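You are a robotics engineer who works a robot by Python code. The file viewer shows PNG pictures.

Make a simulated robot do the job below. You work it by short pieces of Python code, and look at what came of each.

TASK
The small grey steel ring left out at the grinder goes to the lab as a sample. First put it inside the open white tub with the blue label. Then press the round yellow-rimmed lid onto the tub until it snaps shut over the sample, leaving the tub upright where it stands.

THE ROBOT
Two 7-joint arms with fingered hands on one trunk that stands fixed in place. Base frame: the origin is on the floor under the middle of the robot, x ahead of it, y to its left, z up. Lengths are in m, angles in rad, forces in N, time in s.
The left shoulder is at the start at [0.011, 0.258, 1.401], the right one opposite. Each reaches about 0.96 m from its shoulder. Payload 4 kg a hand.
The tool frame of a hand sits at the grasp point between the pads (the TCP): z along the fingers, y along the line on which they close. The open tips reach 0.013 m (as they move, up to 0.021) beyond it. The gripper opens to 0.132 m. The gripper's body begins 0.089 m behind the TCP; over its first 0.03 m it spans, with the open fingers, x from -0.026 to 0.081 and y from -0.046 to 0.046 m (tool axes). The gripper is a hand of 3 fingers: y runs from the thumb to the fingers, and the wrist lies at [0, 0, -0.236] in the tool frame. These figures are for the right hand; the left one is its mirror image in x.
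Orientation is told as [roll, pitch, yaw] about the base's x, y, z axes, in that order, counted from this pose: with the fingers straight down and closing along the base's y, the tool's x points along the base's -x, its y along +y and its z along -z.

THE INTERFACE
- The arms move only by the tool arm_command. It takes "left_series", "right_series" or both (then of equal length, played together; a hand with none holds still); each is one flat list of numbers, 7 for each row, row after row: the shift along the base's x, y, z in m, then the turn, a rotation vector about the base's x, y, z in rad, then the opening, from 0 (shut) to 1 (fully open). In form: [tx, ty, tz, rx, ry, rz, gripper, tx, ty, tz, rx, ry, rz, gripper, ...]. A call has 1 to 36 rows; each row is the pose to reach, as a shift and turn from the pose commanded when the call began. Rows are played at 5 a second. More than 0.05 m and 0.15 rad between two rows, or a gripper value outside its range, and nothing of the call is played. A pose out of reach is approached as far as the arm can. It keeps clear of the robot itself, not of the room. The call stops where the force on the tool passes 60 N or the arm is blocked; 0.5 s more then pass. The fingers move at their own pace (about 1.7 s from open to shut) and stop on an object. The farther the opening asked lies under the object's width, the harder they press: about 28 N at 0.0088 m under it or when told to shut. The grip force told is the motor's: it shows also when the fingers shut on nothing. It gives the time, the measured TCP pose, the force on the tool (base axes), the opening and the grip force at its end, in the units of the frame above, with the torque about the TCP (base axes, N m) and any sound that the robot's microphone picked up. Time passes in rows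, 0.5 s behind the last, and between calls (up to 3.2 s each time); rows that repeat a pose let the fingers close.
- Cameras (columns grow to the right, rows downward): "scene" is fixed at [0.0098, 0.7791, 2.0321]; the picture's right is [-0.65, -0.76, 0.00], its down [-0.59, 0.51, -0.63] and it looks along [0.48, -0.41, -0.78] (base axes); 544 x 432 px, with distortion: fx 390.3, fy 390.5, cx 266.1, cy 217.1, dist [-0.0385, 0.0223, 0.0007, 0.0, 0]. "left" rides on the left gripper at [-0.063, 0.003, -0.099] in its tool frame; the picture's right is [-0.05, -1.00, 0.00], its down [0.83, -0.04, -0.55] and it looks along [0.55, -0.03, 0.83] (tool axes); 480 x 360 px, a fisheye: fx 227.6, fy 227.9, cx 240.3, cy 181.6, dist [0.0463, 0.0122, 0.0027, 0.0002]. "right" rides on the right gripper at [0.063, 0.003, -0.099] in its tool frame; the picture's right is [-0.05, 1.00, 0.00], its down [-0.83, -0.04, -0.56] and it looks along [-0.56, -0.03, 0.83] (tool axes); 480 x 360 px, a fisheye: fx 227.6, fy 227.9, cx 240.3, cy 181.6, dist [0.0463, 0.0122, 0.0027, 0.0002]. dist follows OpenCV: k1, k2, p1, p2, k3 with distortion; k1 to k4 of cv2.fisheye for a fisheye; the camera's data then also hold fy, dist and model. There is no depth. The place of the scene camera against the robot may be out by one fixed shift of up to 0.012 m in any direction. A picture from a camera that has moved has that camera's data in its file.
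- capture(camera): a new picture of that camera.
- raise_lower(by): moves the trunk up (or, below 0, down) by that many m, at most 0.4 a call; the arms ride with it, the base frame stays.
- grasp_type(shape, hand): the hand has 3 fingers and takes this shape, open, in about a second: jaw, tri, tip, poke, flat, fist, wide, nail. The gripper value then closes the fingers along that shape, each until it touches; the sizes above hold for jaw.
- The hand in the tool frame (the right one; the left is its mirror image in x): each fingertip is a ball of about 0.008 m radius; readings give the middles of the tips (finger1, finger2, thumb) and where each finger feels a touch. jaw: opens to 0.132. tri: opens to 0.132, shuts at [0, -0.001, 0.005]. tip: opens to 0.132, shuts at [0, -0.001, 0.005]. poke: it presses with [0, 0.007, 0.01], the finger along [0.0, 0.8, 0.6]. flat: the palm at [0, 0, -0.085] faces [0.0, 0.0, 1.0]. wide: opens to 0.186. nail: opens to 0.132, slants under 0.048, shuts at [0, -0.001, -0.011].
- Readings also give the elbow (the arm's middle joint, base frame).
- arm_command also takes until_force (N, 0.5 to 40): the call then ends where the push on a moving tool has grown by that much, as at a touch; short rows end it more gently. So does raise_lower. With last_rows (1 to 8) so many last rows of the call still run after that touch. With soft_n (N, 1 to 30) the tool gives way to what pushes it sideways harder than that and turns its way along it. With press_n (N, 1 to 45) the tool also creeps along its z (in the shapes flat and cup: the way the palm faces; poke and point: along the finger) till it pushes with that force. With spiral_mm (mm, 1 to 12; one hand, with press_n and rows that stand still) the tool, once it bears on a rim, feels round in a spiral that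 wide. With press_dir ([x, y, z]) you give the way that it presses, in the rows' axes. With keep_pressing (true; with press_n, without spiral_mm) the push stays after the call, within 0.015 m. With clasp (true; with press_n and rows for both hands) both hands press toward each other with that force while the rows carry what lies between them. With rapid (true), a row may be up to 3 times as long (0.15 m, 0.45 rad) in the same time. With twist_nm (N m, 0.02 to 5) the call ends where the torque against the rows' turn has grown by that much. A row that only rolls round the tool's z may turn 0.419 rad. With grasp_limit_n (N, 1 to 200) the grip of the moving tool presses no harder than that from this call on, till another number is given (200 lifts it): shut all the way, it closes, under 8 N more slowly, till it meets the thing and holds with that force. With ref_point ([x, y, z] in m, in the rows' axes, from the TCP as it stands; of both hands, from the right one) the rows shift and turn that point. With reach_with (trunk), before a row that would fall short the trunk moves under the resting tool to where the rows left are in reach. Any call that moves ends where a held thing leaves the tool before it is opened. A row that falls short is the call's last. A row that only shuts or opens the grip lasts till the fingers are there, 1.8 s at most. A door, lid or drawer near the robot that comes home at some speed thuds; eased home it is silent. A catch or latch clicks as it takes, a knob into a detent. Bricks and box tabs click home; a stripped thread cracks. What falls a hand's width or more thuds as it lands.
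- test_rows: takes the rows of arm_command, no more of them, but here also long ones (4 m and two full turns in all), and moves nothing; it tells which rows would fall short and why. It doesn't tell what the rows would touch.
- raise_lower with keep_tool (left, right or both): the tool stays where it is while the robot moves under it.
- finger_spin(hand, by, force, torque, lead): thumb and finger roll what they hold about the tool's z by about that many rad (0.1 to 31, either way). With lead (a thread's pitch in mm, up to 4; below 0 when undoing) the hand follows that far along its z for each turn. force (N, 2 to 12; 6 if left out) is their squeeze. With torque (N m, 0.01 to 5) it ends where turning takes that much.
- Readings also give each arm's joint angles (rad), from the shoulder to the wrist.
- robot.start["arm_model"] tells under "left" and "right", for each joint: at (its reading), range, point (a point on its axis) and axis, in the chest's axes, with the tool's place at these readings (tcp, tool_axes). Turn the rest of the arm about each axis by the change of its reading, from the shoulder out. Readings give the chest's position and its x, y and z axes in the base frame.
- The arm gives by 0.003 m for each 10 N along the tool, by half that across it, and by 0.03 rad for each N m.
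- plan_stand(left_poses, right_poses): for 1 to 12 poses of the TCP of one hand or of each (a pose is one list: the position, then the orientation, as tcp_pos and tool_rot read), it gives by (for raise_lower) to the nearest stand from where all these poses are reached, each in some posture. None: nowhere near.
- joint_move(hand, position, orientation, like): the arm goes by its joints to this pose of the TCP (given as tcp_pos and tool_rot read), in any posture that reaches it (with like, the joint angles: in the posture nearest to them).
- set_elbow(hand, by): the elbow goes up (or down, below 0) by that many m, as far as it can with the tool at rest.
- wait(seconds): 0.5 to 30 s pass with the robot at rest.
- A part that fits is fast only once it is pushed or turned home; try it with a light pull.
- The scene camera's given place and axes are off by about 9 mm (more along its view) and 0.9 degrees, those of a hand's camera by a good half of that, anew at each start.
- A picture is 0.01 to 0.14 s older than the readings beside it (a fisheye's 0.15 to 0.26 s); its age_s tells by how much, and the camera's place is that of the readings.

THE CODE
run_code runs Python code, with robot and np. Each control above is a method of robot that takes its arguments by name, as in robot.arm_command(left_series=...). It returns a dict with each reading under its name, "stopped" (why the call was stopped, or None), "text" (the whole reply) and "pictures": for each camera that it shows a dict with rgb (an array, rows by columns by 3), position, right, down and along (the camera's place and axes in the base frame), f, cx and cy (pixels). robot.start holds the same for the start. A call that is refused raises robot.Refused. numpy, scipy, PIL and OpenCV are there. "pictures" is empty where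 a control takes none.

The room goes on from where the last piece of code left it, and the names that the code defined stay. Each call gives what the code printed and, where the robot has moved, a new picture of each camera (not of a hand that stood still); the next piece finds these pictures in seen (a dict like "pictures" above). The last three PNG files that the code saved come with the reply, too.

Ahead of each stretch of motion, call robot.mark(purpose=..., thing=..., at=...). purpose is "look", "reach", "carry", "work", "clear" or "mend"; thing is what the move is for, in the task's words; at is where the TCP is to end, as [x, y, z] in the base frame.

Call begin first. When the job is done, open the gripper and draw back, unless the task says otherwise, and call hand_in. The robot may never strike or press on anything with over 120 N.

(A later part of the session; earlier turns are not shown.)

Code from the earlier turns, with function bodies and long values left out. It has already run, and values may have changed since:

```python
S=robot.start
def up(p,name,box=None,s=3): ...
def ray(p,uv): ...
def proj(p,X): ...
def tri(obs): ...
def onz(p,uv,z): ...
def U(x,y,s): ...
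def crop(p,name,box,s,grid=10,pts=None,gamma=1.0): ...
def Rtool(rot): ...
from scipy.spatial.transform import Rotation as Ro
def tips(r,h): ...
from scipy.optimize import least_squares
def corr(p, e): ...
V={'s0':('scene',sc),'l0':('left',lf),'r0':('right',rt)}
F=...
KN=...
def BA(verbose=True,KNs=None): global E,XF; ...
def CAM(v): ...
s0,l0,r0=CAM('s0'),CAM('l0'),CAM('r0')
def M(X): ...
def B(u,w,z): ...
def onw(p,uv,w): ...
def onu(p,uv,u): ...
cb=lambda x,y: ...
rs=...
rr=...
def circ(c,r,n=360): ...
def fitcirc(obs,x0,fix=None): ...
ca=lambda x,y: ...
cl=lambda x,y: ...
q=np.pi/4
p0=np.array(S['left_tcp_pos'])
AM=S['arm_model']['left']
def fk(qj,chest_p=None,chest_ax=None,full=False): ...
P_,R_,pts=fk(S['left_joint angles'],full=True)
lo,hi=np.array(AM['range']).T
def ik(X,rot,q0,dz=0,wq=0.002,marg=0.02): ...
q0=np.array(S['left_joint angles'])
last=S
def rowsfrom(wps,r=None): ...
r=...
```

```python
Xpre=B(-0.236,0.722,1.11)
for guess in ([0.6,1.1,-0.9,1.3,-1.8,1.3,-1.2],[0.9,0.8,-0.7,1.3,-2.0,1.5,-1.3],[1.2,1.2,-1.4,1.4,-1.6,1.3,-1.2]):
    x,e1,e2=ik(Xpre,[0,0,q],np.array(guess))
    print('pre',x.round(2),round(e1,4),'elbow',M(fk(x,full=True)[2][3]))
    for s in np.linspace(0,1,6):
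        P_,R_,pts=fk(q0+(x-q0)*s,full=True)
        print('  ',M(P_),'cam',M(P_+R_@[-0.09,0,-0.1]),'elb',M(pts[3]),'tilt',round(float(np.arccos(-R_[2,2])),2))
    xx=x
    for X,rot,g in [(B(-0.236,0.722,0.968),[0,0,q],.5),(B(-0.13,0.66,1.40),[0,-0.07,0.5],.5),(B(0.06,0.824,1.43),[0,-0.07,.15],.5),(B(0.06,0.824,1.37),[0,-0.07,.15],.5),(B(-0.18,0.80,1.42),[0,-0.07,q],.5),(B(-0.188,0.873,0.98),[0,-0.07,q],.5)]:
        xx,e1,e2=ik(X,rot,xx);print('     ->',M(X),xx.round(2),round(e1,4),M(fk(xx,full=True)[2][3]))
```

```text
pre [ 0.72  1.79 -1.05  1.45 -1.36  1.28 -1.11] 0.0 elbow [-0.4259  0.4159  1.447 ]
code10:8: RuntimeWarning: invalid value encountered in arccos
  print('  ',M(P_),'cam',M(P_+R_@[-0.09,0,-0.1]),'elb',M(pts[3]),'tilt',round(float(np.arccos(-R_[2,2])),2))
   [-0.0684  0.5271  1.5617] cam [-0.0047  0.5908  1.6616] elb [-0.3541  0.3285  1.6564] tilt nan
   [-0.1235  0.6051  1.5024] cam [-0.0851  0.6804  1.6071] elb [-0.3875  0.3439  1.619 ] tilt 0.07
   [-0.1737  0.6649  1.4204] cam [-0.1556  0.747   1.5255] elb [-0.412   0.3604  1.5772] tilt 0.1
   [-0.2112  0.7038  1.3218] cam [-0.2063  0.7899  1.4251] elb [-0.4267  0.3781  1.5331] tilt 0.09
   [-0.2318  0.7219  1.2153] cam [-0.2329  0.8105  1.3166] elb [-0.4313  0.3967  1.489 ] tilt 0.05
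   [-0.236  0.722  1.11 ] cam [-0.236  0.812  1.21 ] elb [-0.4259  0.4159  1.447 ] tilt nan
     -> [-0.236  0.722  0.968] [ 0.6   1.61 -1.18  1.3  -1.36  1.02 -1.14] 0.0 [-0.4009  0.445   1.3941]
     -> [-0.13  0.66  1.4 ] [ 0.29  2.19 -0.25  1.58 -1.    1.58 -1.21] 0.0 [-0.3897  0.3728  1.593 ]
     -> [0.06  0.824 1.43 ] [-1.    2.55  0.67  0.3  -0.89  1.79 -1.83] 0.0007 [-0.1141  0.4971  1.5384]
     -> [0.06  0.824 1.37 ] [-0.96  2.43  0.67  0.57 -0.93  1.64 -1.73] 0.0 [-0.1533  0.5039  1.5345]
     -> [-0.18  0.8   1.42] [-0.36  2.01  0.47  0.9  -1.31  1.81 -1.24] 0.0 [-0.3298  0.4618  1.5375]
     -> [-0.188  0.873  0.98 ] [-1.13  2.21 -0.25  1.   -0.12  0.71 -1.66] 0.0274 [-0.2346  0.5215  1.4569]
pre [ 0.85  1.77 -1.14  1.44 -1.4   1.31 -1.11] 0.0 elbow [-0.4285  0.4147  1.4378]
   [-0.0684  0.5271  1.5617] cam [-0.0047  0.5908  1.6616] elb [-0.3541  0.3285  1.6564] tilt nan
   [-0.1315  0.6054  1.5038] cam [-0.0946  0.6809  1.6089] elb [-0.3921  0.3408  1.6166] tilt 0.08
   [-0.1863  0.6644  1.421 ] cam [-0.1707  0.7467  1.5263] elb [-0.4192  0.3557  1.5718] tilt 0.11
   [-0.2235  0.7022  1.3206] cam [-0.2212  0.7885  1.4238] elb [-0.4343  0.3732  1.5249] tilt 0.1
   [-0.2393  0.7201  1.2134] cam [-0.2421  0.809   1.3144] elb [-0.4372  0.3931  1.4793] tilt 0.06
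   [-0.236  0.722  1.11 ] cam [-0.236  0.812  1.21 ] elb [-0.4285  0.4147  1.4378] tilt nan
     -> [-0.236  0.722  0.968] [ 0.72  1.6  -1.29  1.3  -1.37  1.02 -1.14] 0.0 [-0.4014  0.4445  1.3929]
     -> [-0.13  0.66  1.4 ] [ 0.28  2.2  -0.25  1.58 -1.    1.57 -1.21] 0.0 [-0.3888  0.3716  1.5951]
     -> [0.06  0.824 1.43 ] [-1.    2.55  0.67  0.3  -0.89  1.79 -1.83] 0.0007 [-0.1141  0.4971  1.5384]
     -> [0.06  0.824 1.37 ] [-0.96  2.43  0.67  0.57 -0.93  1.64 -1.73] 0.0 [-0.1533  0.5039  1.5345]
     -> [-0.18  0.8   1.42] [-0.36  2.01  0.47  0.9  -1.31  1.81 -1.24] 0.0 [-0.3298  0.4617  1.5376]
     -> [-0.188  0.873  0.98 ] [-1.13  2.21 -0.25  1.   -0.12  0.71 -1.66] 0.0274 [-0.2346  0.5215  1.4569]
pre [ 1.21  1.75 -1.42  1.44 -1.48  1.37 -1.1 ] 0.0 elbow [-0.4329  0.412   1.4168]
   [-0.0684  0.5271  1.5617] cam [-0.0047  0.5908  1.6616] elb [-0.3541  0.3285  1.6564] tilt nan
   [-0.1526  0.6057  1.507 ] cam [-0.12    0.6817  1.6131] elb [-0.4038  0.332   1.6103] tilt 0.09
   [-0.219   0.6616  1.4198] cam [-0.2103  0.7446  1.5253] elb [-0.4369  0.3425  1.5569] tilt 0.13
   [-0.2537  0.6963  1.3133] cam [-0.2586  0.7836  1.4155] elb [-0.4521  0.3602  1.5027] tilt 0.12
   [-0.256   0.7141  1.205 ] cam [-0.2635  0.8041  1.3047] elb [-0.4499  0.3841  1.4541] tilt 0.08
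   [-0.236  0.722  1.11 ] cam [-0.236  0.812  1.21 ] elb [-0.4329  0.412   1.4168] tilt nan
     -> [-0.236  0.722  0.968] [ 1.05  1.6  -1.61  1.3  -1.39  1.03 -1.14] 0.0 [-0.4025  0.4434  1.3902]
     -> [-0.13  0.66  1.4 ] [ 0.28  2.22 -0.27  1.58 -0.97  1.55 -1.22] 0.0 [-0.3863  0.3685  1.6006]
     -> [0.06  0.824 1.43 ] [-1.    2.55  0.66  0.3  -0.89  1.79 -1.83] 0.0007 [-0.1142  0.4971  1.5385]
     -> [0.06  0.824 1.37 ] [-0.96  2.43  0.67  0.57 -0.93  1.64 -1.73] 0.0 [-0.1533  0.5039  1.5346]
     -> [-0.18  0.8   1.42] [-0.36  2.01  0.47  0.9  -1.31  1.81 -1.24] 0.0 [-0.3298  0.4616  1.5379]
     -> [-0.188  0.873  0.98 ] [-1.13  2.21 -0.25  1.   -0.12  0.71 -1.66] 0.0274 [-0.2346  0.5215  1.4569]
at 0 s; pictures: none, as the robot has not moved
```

```python
def ike(X,rot,q0,ez,dz=0):
    Rg=Rtool(rot);cp=np.array(S['chest position'])+[0,0,dz]
    def f(x):
        P,Rt,pts=fk(x,cp,full=True);return np.r_[P-X,0.3*Ro.from_matrix(Rt@Rg.T).as_rotvec(),0.05*(pts[3][2]-ez),0.0002*(x-q0)]
    o=least_squares(f,np.clip(q0,lo+.03,hi-.03),bounds=(lo+.02,hi-.02))
    return o.x,np.linalg.norm(o.fun[:3])
for ez in (1.36,1.32,1.28):
  for guess in ([0.3,1.3,-0.3,1.44,-1.9,1.6,-1.1],[-0.6,1.3,0.3,1.44,-1.9,1.6,-1.1],[2.5,1.75,-2.4,1.44,-1.9,1.6,-1.1]):
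    x,e1=ike(Xpre,[0,0,q],np.array(guess),ez)
    print(ez,'pre',x.round(2),round(e1,4),'elbow',fk(x,full=True)[2][3].round(3))
x,e1=ike(Xpre,[0,0,q],np.array([0.3,1.3,-0.3,1.44,-1.9,1.6,-1.1]),1.30);qpre=x
for s in np.linspace(0,1,6):
    P_,R_,pts=fk(q0+(x-q0)*s,full=True)
    print('  ',M(P_),'cam',M(P_+R_@[-0.09,0,-0.1]),'elb',M(pts[3]),'tilt',round(float(np.arccos(min(1,-R_[2,2]))),2))
xx=x
for X,rot,ez in [(B(-0.236,0.722,0.968),[0,0,q],1.28),(B(-0.2,0.70,1.2),[0,-0.03,q],1.33),(B(-0.13,0.66,1.40),[0,-0.07,0.5],1.44),(B(-0.03,0.74,1.44),[0,-0.07,0.3],1.49),(B(0.06,0.824,1.43),[0,-0.07,.15],1.5),(B(0.06,0.824,1.37),[0,-0.07,.15],1.48),(B(-0.18,0.80,1.42),[0,-0.07,q],1.48),(B(-0.188,0.873,0.98),[0,-0.07,q],1.3)]:
    xx,e1=ike(X,rot,xx,ez);print('     ->',M(X),xx.round(2),round(e1,4),M(fk(xx,full=True)[2][3]))
```

```text
1.36 pre [-0.98  1.35  0.99  1.44 -1.69  1.55 -1.1 ] 0.0 elbow [-0.021  0.595  1.36 ]
1.36 pre [-0.99  1.35  0.99  1.44 -1.69  1.54 -1.1 ] 0.0 elbow [-0.021  0.595  1.36 ]
1.36 pre [ 2.15  1.8  -2.15  1.44 -1.69  1.54 -1.1 ] 0.0 elbow [-0.021  0.595  1.36 ]
1.32 pre [-0.61  1.26  0.77  1.45 -1.84  1.66 -1.12] 0.0 elbow [-0.019  0.587  1.32 ]
1.32 pre [-0.61  1.26  0.77  1.45 -1.84  1.66 -1.12] 0.0 elbow [-0.019  0.587  1.32 ]
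1.32 pre [ 2.53  1.89 -2.37  1.45 -1.84  1.66 -1.12] 0.0 elbow [-0.019  0.587  1.32 ]
1.28 pre [-0.37  1.15  0.69  1.46 -2.    1.78 -1.16] 0.0 elbow [-0.01   0.576  1.28 ]
1.28 pre [-0.37  1.15  0.69  1.46 -2.    1.78 -1.16] 0.0 elbow [-0.011  0.576  1.28 ]
1.28 pre [ 2.77  1.99 -2.45  1.46 -2.    1.78 -1.16] 0.0 elbow [-0.011  0.576  1.28 ]
   [-0.0684  0.5271  1.5617] cam [-0.0047  0.5908  1.6616] elb [-0.3541  0.3285  1.6564] tilt 0.0
   [-0.0662  0.5919  1.4923] cam [-0.0062  0.6576  1.5932] elb [-0.3613  0.3949  1.6004] tilt 0.0
   [-0.0745  0.6494  1.4118] cam [-0.0244  0.7202  1.5147] elb [-0.3709  0.4385  1.5284] tilt 0.04
   [-0.1011  0.6955  1.32  ] cam [-0.0657  0.7736  1.4238] elb [-0.3846  0.4546  1.4483] tilt 0.07
   [-0.1532  0.7234  1.2178] cam [-0.1355  0.8086  1.3205] elb [-0.4024  0.4417  1.3692] tilt 0.06
   [-0.236  0.722  1.11 ] cam [-0.236  0.812  1.21 ] elb [-0.4224  0.4008  1.2999] tilt 0.0
     -> [-0.236  0.722  0.968] [-0.4   1.18  0.34  1.31 -1.9   1.39 -1.16] 0.0 [-0.413   0.4011  1.28  ]
     -> [-0.2  0.7  1.2] [-0.53  1.29  0.88  1.59 -1.84  1.86 -1.  ] 0.0 [-0.4231  0.4121  1.3299]
     -> [-0.13  0.66  1.4 ] [ 0.18  1.71  0.3   1.55 -1.46  1.99 -1.06] 0.0001 [-0.3969  0.4413  1.4627]
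     -> [-0.03  0.74  1.44] [-0.93  2.02  1.39  1.07 -1.54  1.99 -1.35] 0.0 [-0.2793  0.499   1.5019]
     -> [0.06  0.824 1.43 ] [-1.13  2.52  1.55  0.23 -1.7   1.9  -1.83] 0.0001 [-0.1052  0.5008  1.5254]
     -> [0.06  0.824 1.37 ] [-1.13  2.37  1.26  0.53 -1.4   1.76 -1.69] 0.0 [-0.1554  0.5153  1.5038]
     -> [-0.18  0.8   1.42] [-0.78  1.88  1.26  0.9  -1.71  1.99 -1.23] 0.0 [-0.3265  0.4832  1.4875]
     -> [-0.188  0.873  0.98 ] [-1.13  2.21 -0.24  1.   -0.12  0.71 -1.65] 0.0273 [-0.2352  0.5214  1.4567]
at 0 s; pictures: none, as the robot has not moved
```

```python
from scipy.interpolate import CubicSpline, PchipInterpolator
from scipy.spatial.transform import Slerp
def path(wps,r=None,step=0.04,rstep=0.1,g0=None,nmin=2,ease=True):
    """smooth rows through absolute waypoints (pos, rpy, grip), from the last reading"""
    r=r or last
    p0=np.array(r['left_tcp_pos']);R0=Rtool(r['left_tool_rot'])
    g0=GR[0] if g0 is None else g0
    K=[np.r_[0,0,0,0,0,0,g0]]
    for X,rot,g in wps:
        Rg=Rtool(rot) if np.ndim(rot)==1 else rot
        K.append(np.r_[np.array(X)-p0,Ro.from_matrix(Rg@R0.T).as_rotvec(),g])
    K=np.array(K)
    d=np.maximum(np.maximum(np.linalg.norm(np.diff(K[:,:3],axis=0),axis=1)/step,np.linalg.norm(np.diff(K[:,3:6],axis=0),axis=1)/rstep),1e-3)
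    s=np.r_[0,np.cumsum(d)]
    f=PchipInterpolator(s,K)
    n=max(nmin,int(np.ceil(s[-1])))
    while True:
        if ease:
            v=np.minimum(1,np.minimum(np.arange(1,n+1),np.arange(n,0,-1))/3.)
        else: v=np.ones(n)
        t=np.cumsum(v)/v.sum()*s[-1]
        rows=f(t);D=np.diff(np.vstack([K[0],rows]),axis=0)
        if np.linalg.norm(D[:,:3],axis=1).max()<=min(0.049,step*1.12) and np.linalg.norm(D[:,3:6],axis=1).max()<=min(0.145,rstep*1.12):break
        n+=1
    rows[:,6]=np.clip(rows[:,6],0,1)
    return rows
GR=[1.0]
def show(r):
    print('stopped:',r['stopped'])
    for k in ('t','left_tcp_pos','left_tool_rot','left_force','left_wrist_torque','left_gripper_width','left_grip_force','left_fingertips','left_joint angles','left_elbow','chest position','right_tcp_pos'):
        print(' ',k,r.get(k))
    print('  machine frame',M(r['left_tcp_pos']))
    for k in r:
        if k not in S and k not in('text',):print('  +',k,r[k])
def go(rows,**kw):
    global last
    rows=np.array(rows)
    r=robot.arm_command(left_series=[float(v) for v in rows.ravel()],**kw)
    last=r;GR[0]=float(rows[-1,6]);show(r);return r
def test(rows):
    print(len(rows),robot.test_rows(left_series=[float(v) for v in np.ravel(rows)])['text'])
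Xpre=B(-0.236,0.722,1.06)
rows=path([(B(-0.19,0.675,1.28),[0,0,0.6],0.6),(Xpre,[0,0,q],0.5)])
test(rows)
print(M(rows[:,:3]+S['left_tcp_pos']))
robot.mark(purpose='reach',thing='small grey steel ring',at=[0.344,0.678,0.972])
r=go(rows)
```

```text
16 every row is in reach
left fingertips at the last pose, as now bent (base frame): [[0.298, 0.737, 1.057], [0.281, 0.72, 1.057], [0.395, 0.623, 1.058]]
[[-0.0744  0.5389  1.5482]
 [-0.0864  0.5535  1.5276]
 [-0.1036  0.5745  1.496 ]
 [-0.1199  0.5943  1.4636]
 [-0.1352  0.6127  1.4304]
 [-0.1496  0.6298  1.3966]
 [-0.163   0.6453  1.3621]
 [-0.1753  0.6593  1.327 ]
 [-0.1866  0.6715  1.2914]
 [-0.197   0.6822  1.2551]
 [-0.2067  0.6921  1.2178]
 [-0.2155  0.7012  1.1795]
 [-0.2235  0.7093  1.1404]
 [-0.2303  0.7163  1.1005]
 [-0.2343  0.7202  1.0736]
 [-0.236   0.722   1.06  ]]
stopped: None
  t 4.4
  left_tcp_pos [0.3427, 0.6767, 1.0616]
  left_tool_rot [0.001, 0.001, 0.791]
  left_force [-0.1, -0.5, 0.0]
  left_wrist_torque [0.02, -0.01, 0.02]
  left_gripper_width 0.0657
  left_grip_force 0.1
  left_fingertips [[-0.0127, 0.0411, 0.0052], [0.0117, 0.0407, 0.0058], [0.0, -0.0424, 0.0044]]
  left_joint angles [0.307, 1.819, -0.845, 1.45, -1.237, 1.087, -1.124]
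  left_elbow [0.0123, 0.5945, 1.4637]
  chest position [-0.0252, 0.0036, 1.4002]
  right_tcp_pos [0.4145, 0.0275, 1.5583]
  machine frame [-0.2362  0.7208  1.0616]
  + left joints allow a turn about the tool's z of [1.745, -5.061]
at 4 s; pictures: scene, left
```

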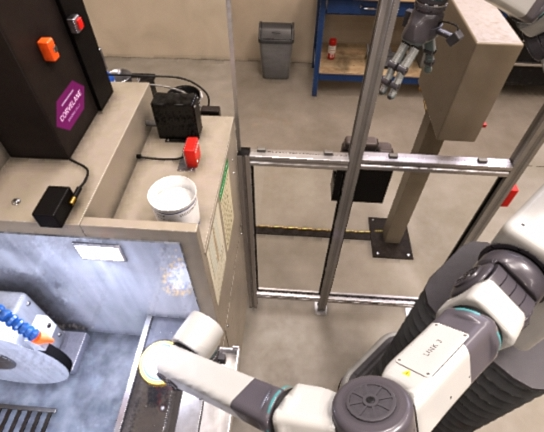

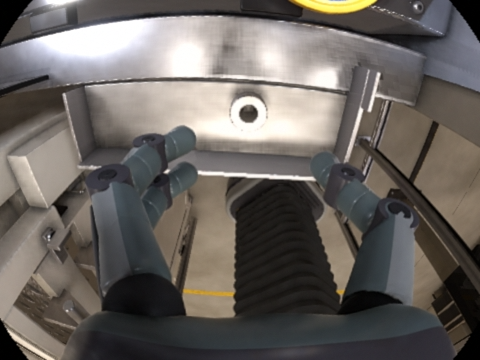

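```python
l1=robot.capture(camera='left')['pictures']['left']
R1=last
V['l1']=('left',l1)
print({k:v for k,v in l1.items() if k!='rgb'})
c1=CAM('l1')
T1=tips(last,'left')
pp=proj(c1,np.vstack([T1,XF['ring'],XF['trayA'],XF['trayB'],XF['sill']]));print(pp)
crop(l1,'a.png',(0,0,480,240),3,grid=20,pts=pp)
crop(l1,'b.png',(210,80,290,150),14,pts=pp)
crop(l1,'c.png',(270,0,480,200),6,pts=pp)
```

```text
{'position': array([0.3845, 0.7244, 1.1601]), 'right': array([ 7.468e-01, -6.650e-01, -4.000e-04]), 'down': array([-0.5534, -0.6217,  0.5543]), 'along': array([-0.3689, -0.4138, -0.8323]), 'f': 227.6, 'cx': 240.3, 'cy': 181.6, 'fy': 227.9, 'dist': array([0.0463, 0.0122, 0.0027, 0.0002]), 'model': 'fisheye', 'age_s': 0.178}
[[185.06242867 138.82832688]
 [188.56901282 175.36600534]
 [326.17662608 167.02331079]
 [251.46872174 116.28088153]
 [347.56993739 184.17126011]
 [ 83.53834809 168.53178824]
 [413.3302811  108.49844587]]
at 4 s; pictures: a.png, b.png, c.png
```

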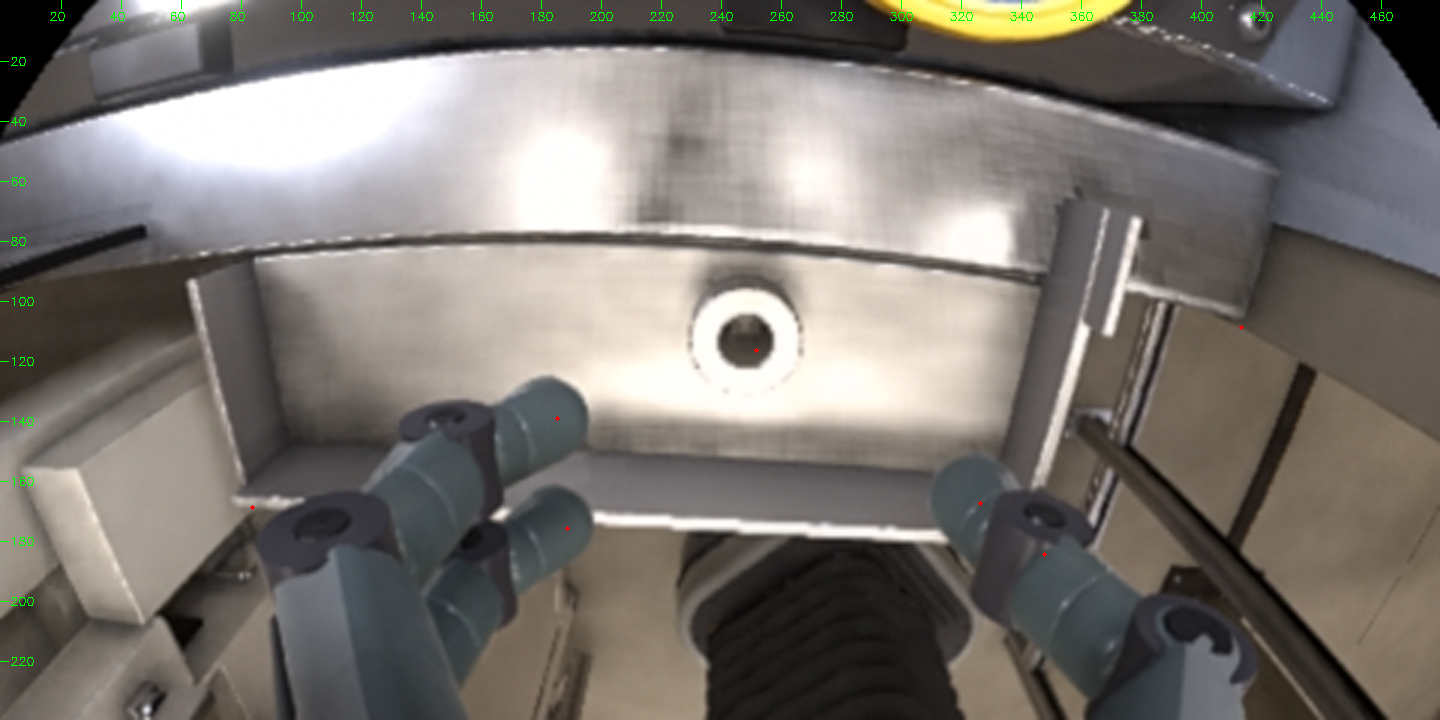

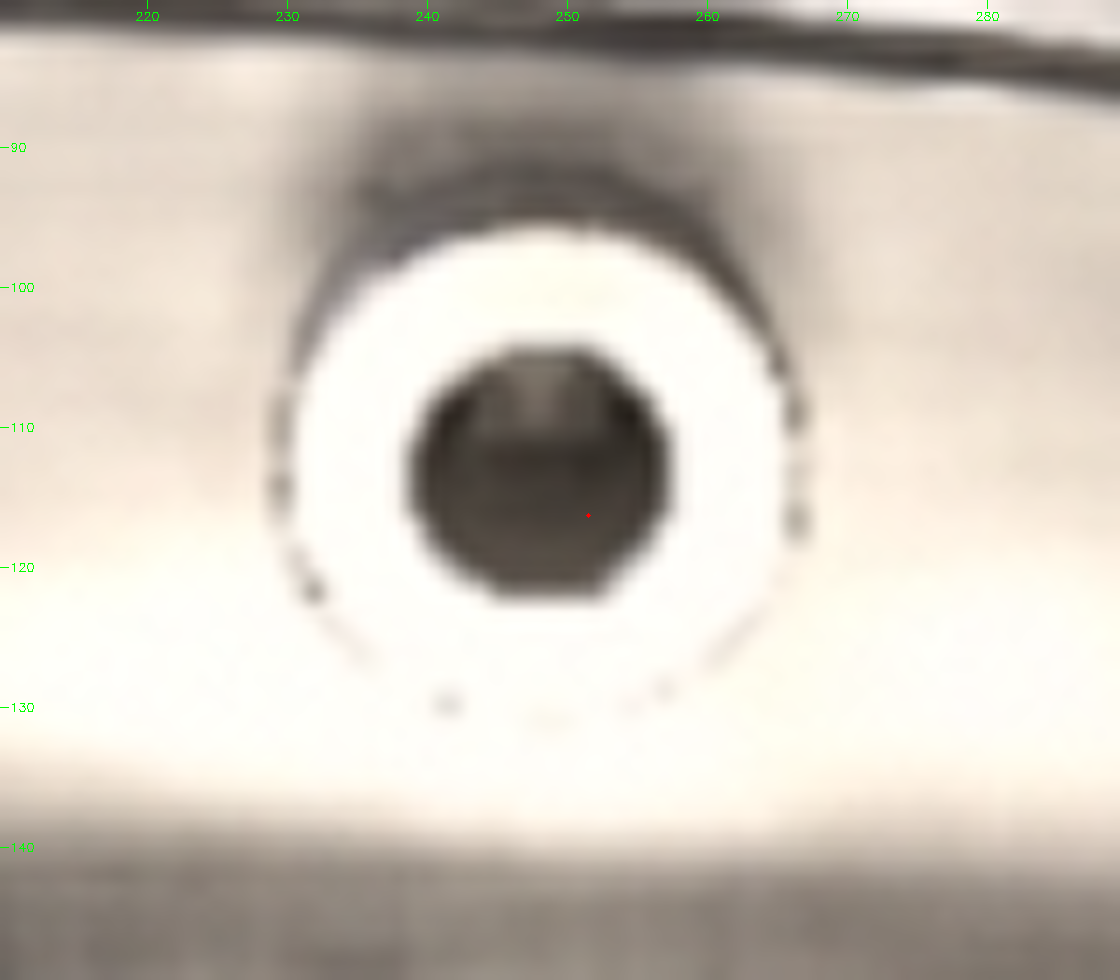

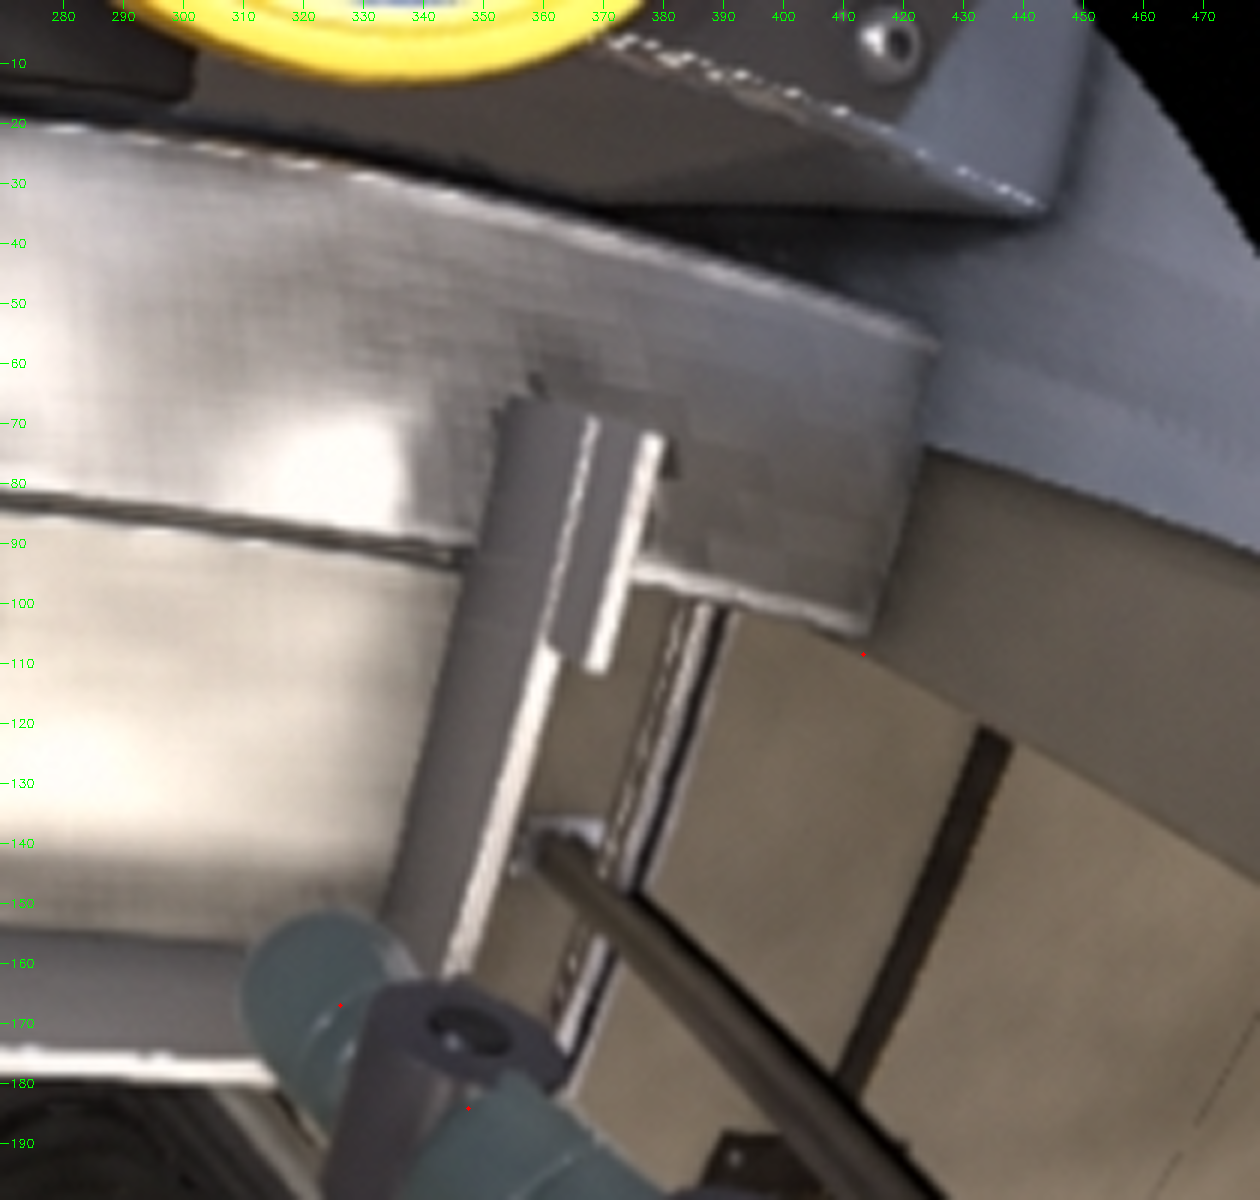

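```python
F['ring']['l1']=(248.1,113.25);F['sill']['l1']=(413.8,105.4);F['trayB']['l1']=(77.7,167.3);F['plS']['l1']=(392.1,192.4);F['f1a']['l1']=(370.4,136.3)
F['rscrew']={'s0':(179.2,331.6),'l1':(418.5,7.3)}
KN+=[('l1',T1[0],(182,138.3),2.5),('l1',T1[1],(184.7,173.3),2.5),('l1',T1[2],(324.3,164.9),2.5)]
BA()
s0,l0,r0,c1=CAM('s0'),CAM('l0'),CAM('r0'),CAM('l1')
for n in ['ring','lid','trayA','trayB','sill','lscrew','rscrew']:print(n,XF[n].round(4),M(XF[n]))
zr=XF['ring'][2]
print([M(onz(c1,uv,zr)) for uv in [(230.2,113),(266,113),(248.3,95.4),(248.3,131)]])
# ring foot: near bottom edge
e=onz(c1,(248.3,95.4),zr);print('foot',M(onw(c1,(248.3,90.9),M(e)[1])))
print('tray floor',M(onw(c1,(248,153),0.674)))
```

```text
scene [-0.0035 -0.0084  0.0164  0.007  -0.0073 -0.0007] [0.0028 0.0024 0.0024 0.0025 0.0034 0.0026]
left [-0.0068  0.0073 -0.0093  0.0011 -0.0068 -0.008 ] [0.0009 0.0008 0.0017 0.0024 0.0027 0.0039]
right [-0.0081 -0.0041  0.0036 -0.0016  0.0046  0.0026] [0.0012 0.001  0.0014 0.0033 0.0032 0.0028]
ring [0.3437 0.6811 0.9741] [0.0011 0.0013 0.003 ] [('s0', [-0.2, 0.2]), ('l0', [0.1, 0.2]), ('r0', [0.0, 0.0]), ('l1', [0.1, 0.0])]
lid [0.485  0.7532 0.9833] [0.0027 0.0024 0.0062] [('s0', [0.2, 0.1]), ('l0', [-0.2, -0.2])]
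trayA [0.3781 0.572  0.9967] [0.002  0.0021 0.0038] [('s0', [0.6, 0.2]), ('l0', [-0.2, 0.1]), ('r0', [-0.0, 1.2])]
sill [0.4929 0.5713 0.9551] [0.0016 0.0019 0.0023] [('s0', [-0.1, -0.0]), ('l0', [-0.3, -0.2]), ('r0', [-0.2, 0.1]), ('l1', [-0.1, 0.1])]
trayB [0.1868 0.7665 0.9986] [0.0028 0.0014 0.0031] [('l0', [-0.7, 1.0]), ('r0', [0.3, 0.1]), ('l1', [0.4, -0.0])]
plA [ 0.6237 -0.5956  0.0069] [0.007  0.0078 0.0079] [('s0', [0.5, 0.1]), ('l0', [0.4, -0.2]), ('r0', [0.8, 0.1])]
plS [ 0.6226 -0.6393  0.0043] [0.0078 0.0111 0.0145] [('s0', [0.0, 0.4]), ('l0', [0.6, -0.0]), ('r0', [0.2, 0.2]), ('l1', [0.0, 0.0])]
plB [ 0.4504 -0.7661  0.0086] [0.0078 0.0082 0.0079] [('l0', [-0.2, 0.1]), ('r0', [-0.2, 0.1])]
f1a [ 0.5893 -0.0532  0.0089] [0.0059 0.0053 0.008 ] [('s0', [0.1, -1.1]), ('l0', [0.5, 0.2]), ('r0', [0.2, 0.0]), ('l1', [-12.1, -0.8])]
f1b [ 0.5438 -0.0966  0.006 ] [0.0057 0.0051 0.0074] [('s0', [0.0, 0.1]), ('l0', [0.1, 0.1]), ('r0', [0.1, 0.2])]
mtop [0.8819 0.1799 1.2725] [0.0042 0.0024 0.0036] [('s0', [-0.0, -0.0]), ('r0', [0.0, -0.0])]
in1 [0.7612 0.2985 0.9731] [0.004  0.0027 0.0053] [('s0', [-0.2, -0.3]), ('r0', [-0.0, -0.4])]
in2 [0.6547 0.4049 0.9787] [0.003  0.0025 0.0045] [('s0', [0.0, 0.0]), ('r0', [0.0, 0.0])]
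gr [0.7594 0.2995 1.2513] [0.0033 0.0024 0.0041] [('s0', [-0.3, -0.8]), ('r0', [-0.0, -0.9])]
ch1 [0.5163 0.5412 0.9889] [0.0025 0.0024 0.0041] [('s0', [0.1, 0.1]), ('r0', [0.0, 0.1])]
ch2 [0.6373 0.4235 0.9798] [0.0031 0.0025 0.0046] [('s0', [-0.2, -0.2]), ('r0', [-0.0, -0.3])]
ch3 [0.5181 0.5418 1.2593] [0.002  0.0021 0.0027] [('s0', [-0.3, -0.3]), ('r0', [-0.1, -0.4])]
clip [0.8271 0.1133 1.1343] [0.0045 0.0026 0.0047] [('s0', [0.1, 0.3]), ('r0', [0.0, 0.3])]
clip2 [ 0.296  -0.4085  1.1418] [0.003  0.0081 0.0078] [('s0', [-0.7, 0.1]), ('r0', [-0.5, -0.2])]
lscrew [0.3841 0.8107 0.9829] [0.0023 0.0024 0.0058] [('s0', [-0.1, -0.0]), ('l0', [0.1, 0.1])]
rscrew [0.5221 0.6698 0.9862] [0.0055 0.0025 0.0073] [('s0', [0.5, 0.0]), ('l1', [0.0, -0.1])]
[('s0', [0.3, -0.4]), ('s0', [-0.2, 0.2]), ('s0', [0.4, 0.8]), ('s0', [-0.1, 0.2]), ('s0', [-0.2, -0.2]), ('l0', [-1.8, -2.5]), ('l0', [-3.8, 0.5]), ('l0', [-0.7, -0.5]), ('r0', [0.3, 1.0]), ('r0', [-1.2, -0.8]), ('r0', [-0.4, 0.3]), ('l1', [0.8, -0.8]), ('l1', [1.7, 0.9]), ('l1', [0.5, 1.4])]
ring [0.3437 0.6811 0.9741] [-0.2386  0.7247  0.9741]
lid [0.485  0.7532 0.9833] [-0.1897  0.8756  0.9833]
trayA [0.3781 0.572  0.9967] [-0.1371  0.6719  0.9967]
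trayB [0.1868 0.7665 0.9986] [-0.4099  0.6741  0.9986]
sill [0.4929 0.5713 0.9551] [-0.0554  0.7525  0.9551]
lscrew [0.3841 0.8107 0.9829] [-0.3017  0.8449  0.9829]
rscrew [0.5221 0.6698 0.9862] [-0.1045  0.8428  0.9862]
[array([-0.2546,  0.7239,  0.9741]), array([-0.2228,  0.7261,  0.9741]), array([-0.2397,  0.7409,  0.9741]), array([-0.2373,  0.7077,  0.9741])]
foot [-0.2393  0.7409  0.9536]
tray floor [-0.2345  0.674   0.9517]
at 4 s; pictures: none, as the robot has not moved
```

```python
del F['f1a']['l1']
Xg=B(-0.2376,0.7247,0.9705)
rows=path([(Xg+[0,0,0.04],[0,0,q],0.43),(Xg,[0,0,q],0.40)],step=0.025)
cl_=rows[-1].copy();cl_[6]=0.0
rows=np.vstack([rows,rows[-1],cl_])
robot.mark(purpose='reach',thing='small grey steel ring',at=[float(v) for v in Xg])
r=go(rows,grasp_limit_n=18)
print(r['text'])
```

```text
stopped: None
  t 7.9
  left_tcp_pos [0.3437, 0.6795, 0.9708]
  left_tool_rot [0.001, -0.006, 0.782]
  left_force [0.3, 0.9, -0.4]
  left_wrist_torque [-0.01, -0.01, 0.01]
  left_gripper_width 0.0276
  left_grip_force 12.1
  left_fingertips [[-0.0125, 0.0206, 0.0049], [0.0121, 0.0189, 0.0052], [0.0002, -0.0224, 0.0041]]
  left_joint angles [0.25, 1.642, -0.86, 1.33, -1.33, 0.99, -1.141]
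  left_elbow [0.0314, 0.6006, 1.4074]
  chest position [-0.025, 0.0036, 1.4002]
  right_tcp_pos [0.4146, 0.0274, 1.5583]
  machine frame [-0.2374  0.7235  0.9708]
  + left_mean force [-0.18, -0.07, -0.06]
  + left_touch [[-0.0084, 0.0156, 0.0048], [0.01, 0.0148, 0.0045], [-0.0003, -0.0156, 0.0044]]
  + right_mean force [0.15, 0.04, 0.03]
  + left joints allow a turn about the tool's z of [1.745, -4.014]
t: 7.9
left_tcp_pos: [0.3437, 0.6795, 0.9708]
left_tool_rot: [0.001, -0.006, 0.782]
left_force: [0.3, 0.9, -0.4]
left_mean force: [-0.18, -0.07, -0.06]
left_wrist_torque: [-0.01, -0.01, 0.01]
left_gripper_width: 0.0276
left_grip_force: 12.1
left_shape: jaw
left_fingertips: [[-0.0125, 0.0206, 0.0049], [0.0121, 0.0189, 0.0052], [0.0002, -0.0224, 0.0041]]
left_touch: [[-0.0084, 0.0156, 0.0048], [0.01, 0.0148, 0.0045], [-0.0003, -0.0156, 0.0044]]
left_joint angles: [0.25, 1.642, -0.86, 1.33, -1.33, 0.99, -1.141]
left_elbow: [0.0314, 0.6006, 1.4074]
right_tcp_pos: [0.4146, 0.0274, 1.5583]
right_tool_rot: [-0.001, 0.001, 0.002]
right_force: [0.6, -0.2, -0.6]
right_mean force: [0.15, 0.04, 0.03]
right_wrist_torque: [-0.01, -0.02, 0.0]
right_gripper_width: 0.132
right_grip_force: 0.1
right_shape: jaw
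right_fingertips: [[0.0116, 0.0746, 0.0047], [-0.0109, 0.0736, 0.0061], [0.0004, -0.0746, 0.0032]]
right_joint angles: [2.281, 0.178, -1.353, 1.346, 2.234, -1.995, -0.175]
right_elbow: [0.2638, -0.2896, 1.627]
left joints allow a turn about the tool's z of: [1.745, -4.014]
trunk travel left (down, up): [-0.425, 0.037]
chest position: [-0.025, 0.0036, 1.4002]
chest axes: [[1.0, 0.0, -0.0063], [0.0, 1.0, -0.0026], [0.0063, 0.0026, 1.0]]
at 8 s; pictures: scene, left
```

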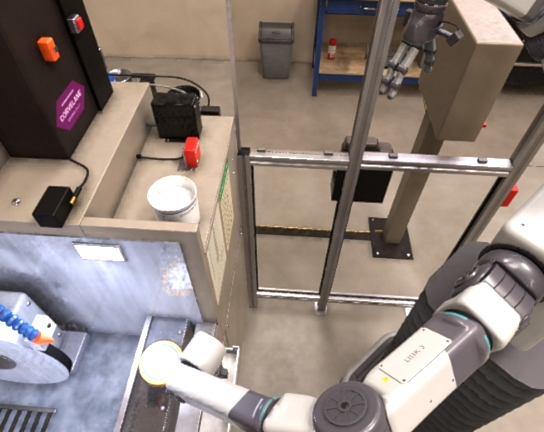

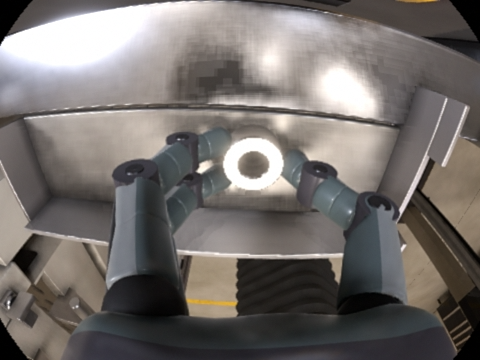

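```python
l2=robot.capture(camera='left')['pictures']['left'];R2=last;V['l2']=('left',l2)
s0,l0,r0=CAM('s0'),CAM('l0'),CAM('r0')
tb,_=fitcirc([(s0,rs),(r0,rr)],[0.6,0.55,1.38,0.055]);print(tb,M(tb[:3]))
TILT=-0.08;YT=0.15
Xt=np.array([tb[0],tb[1],1.425])
rows=path([(B(-0.2374,0.7235,1.03),[0,0,q],0),(B(-0.205,0.70,1.25),[0,-0.03,0.66],0),(B(-0.135,0.71,1.415),[0,-0.06,0.48],0),(B(-0.035,0.77,1.442),[0,TILT,0.3],0),(Xt,[0,TILT,YT],0)],step=0.038)
t=robot.test_rows(left_series=[float(v) for v in rows.ravel()]);print(len(rows),t['text'])
print(M(rows[:,:3]+last['left_tcp_pos']))
if 'every row is in reach' in t['text']:
    robot.mark(purpose='carry',thing='small grey steel ring',at=[float(tb[0]),float(tb[1]),1.36])
    r=go(rows)
```

```text
[0.6247 0.5425 1.3818 0.0556] [0.0581 0.8253 1.3818]
21 every row is in reach
left fingertips at the last pose, as now bent (base frame): [[0.634, 0.565, 1.421], [0.61, 0.56, 1.419], [0.628, 0.521, 1.421]]
[[-0.2374  0.7235  0.983 ]
 [-0.2374  0.7235  1.0073]
 [-0.2372  0.7233  1.0435]
 [-0.2348  0.7214  1.0798]
 [-0.2303  0.7178  1.116 ]
 [-0.2243  0.7132  1.1521]
 [-0.2174  0.7082  1.1879]
 [-0.2103  0.7033  1.2232]
 [-0.2034  0.6992  1.2582]
 [-0.1938  0.6974  1.2968]
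 [-0.1809  0.6981  1.3369]
 [-0.1653  0.701   1.3737]
 [-0.1479  0.7058  1.4024]
 [-0.1288  0.7126  1.4188]
 [-0.1011  0.7281  1.4303]
 [-0.0676  0.7495  1.4388]
 [-0.0346  0.7702  1.442 ]
 [-0.0039  0.7886  1.4403]
 [ 0.027   0.8069  1.4349]
 [ 0.0477  0.8192  1.4288]
 [ 0.0581  0.8253  1.425 ]]
stopped: stopped in row 7 (left hand): the held thing left the tool; the commanded pose is now the measured one
  t 9.6
  left_tcp_pos [0.3441, 0.6706, 1.1151]
  left_tool_rot [0.003, -0.006, 0.76]
  left_force [-1.0, -0.1, -0.2]
  left_wrist_torque [0.02, 0.01, -0.04]
  left_gripper_width 0.0041
  left_grip_force 0.1
  left_fingertips [[-0.0121, 0.0091, 0.0048], [0.0119, 0.0089, 0.005], [0.0, -0.0106, 0.0041]]
  left_joint angles [0.328, 1.906, -0.799, 1.501, -1.197, 1.157, -1.141]
  left_elbow [-0.0001, 0.5865, 1.496]
  chest position [-0.0249, 0.0039, 1.4001]
  right_tcp_pos [0.4151, 0.0273, 1.5581]
  machine frame [-0.2309  0.7175  1.1151]
  + left joints allow a turn about the tool's z of [1.745, -4.887]
  + heard thud
  + stopped in row 7 (left hand) the held thing left the tool; the commanded pose is now the measured one
at 10 s; pictures: scene, left
```

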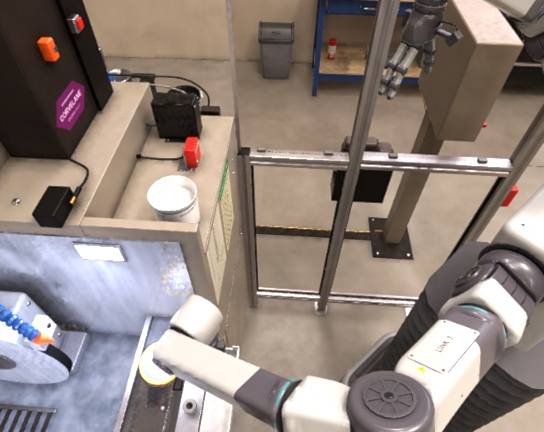

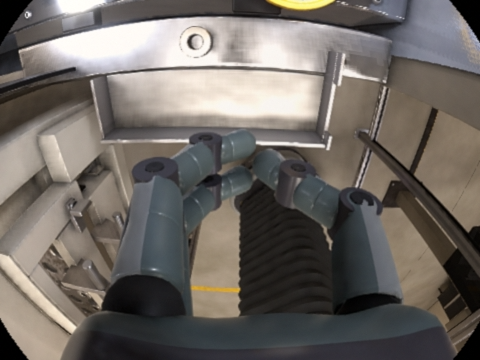

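```python
GR[0]=0.0
l3=robot.capture(camera='left')['pictures']['left'];R3=last;V['l3']=('left',l3)
s3=robot.capture(camera='scene')['pictures']['scene'];V['s3']=('scene',s3)
c2,c3=CAM('l2'),CAM('l3')
T2=tips(R2,'left')
tch=np.array(R2['left_tcp_pos'])+np.array(R2['left_touch'])@Rtool(R2['left_tool_rot']).T
pp=proj(c2,np.vstack([T2,tch,XF['ring']]));print(pp)
crop(l2,'a.png',(170,100,340,230),8,pts=pp)
crop(l3,'b.png',(140,0,260,90),10)
crop(s3,'c.png',(130,340,250,432),10)
print(R2['text'][:0],last['text'])
```

```text
[[220.03263287 139.33595553]
 [222.57604973 177.19058532]
 [294.10428589 164.56314156]
 [228.95906749 146.63987832]
 [229.42772267 175.1841312 ]
 [282.75494281 162.84649278]
 [254.5347522  166.66097243]]
 t: 9.6
left_tcp_pos: [0.3441, 0.6706, 1.1151]
left_tool_rot: [0.003, -0.006, 0.76]
left_force: [-1.0, -0.1, -0.2]
left_wrist_torque: [0.02, 0.01, -0.04]
left_gripper_width: 0.0041
left_grip_force: 0.1
left_shape: jaw
left_fingertips: [[-0.0121, 0.0091, 0.0048], [0.0119, 0.0089, 0.005], [0.0, -0.0106, 0.0041]]
left_joint angles: [0.328, 1.906, -0.799, 1.501, -1.197, 1.157, -1.141]
left_elbow: [-0.0001, 0.5865, 1.496]
right_tcp_pos: [0.4151, 0.0273, 1.5581]
right_tool_rot: [-0.004, 0.001, 0.001]
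right_force: [-0.7, 0.0, -0.4]
right_wrist_torque: [0.04, 0.02, 0.02]
right_gripper_width: 0.132
right_grip_force: 0.1
right_shape: jaw
right_fingertips: [[0.0116, 0.0746, 0.0047], [-0.0109, 0.0736, 0.0061], [0.0004, -0.0746, 0.0032]]
right_joint angles: [2.281, 0.173, -1.354, 1.34, 2.232, -1.995, -0.176]
right_elbow: [0.2679, -0.2854, 1.6268]
left joints allow a turn about the tool's z of: [1.745, -4.887]
trunk travel left (down, up): [-0.425, 0.037]
chest position: [-0.0249, 0.0039, 1.4001]
chest axes: [[1.0, 0.0001, -0.0065], [-0.0001, 1.0, -0.0029], [0.0065, 0.0029, 1.0]]
heard: thud
stopped in row 7 (left hand): the held thing left the tool; the commanded pose is now the measured one
at 10 s; pictures: a.png, b.png, c.png
```

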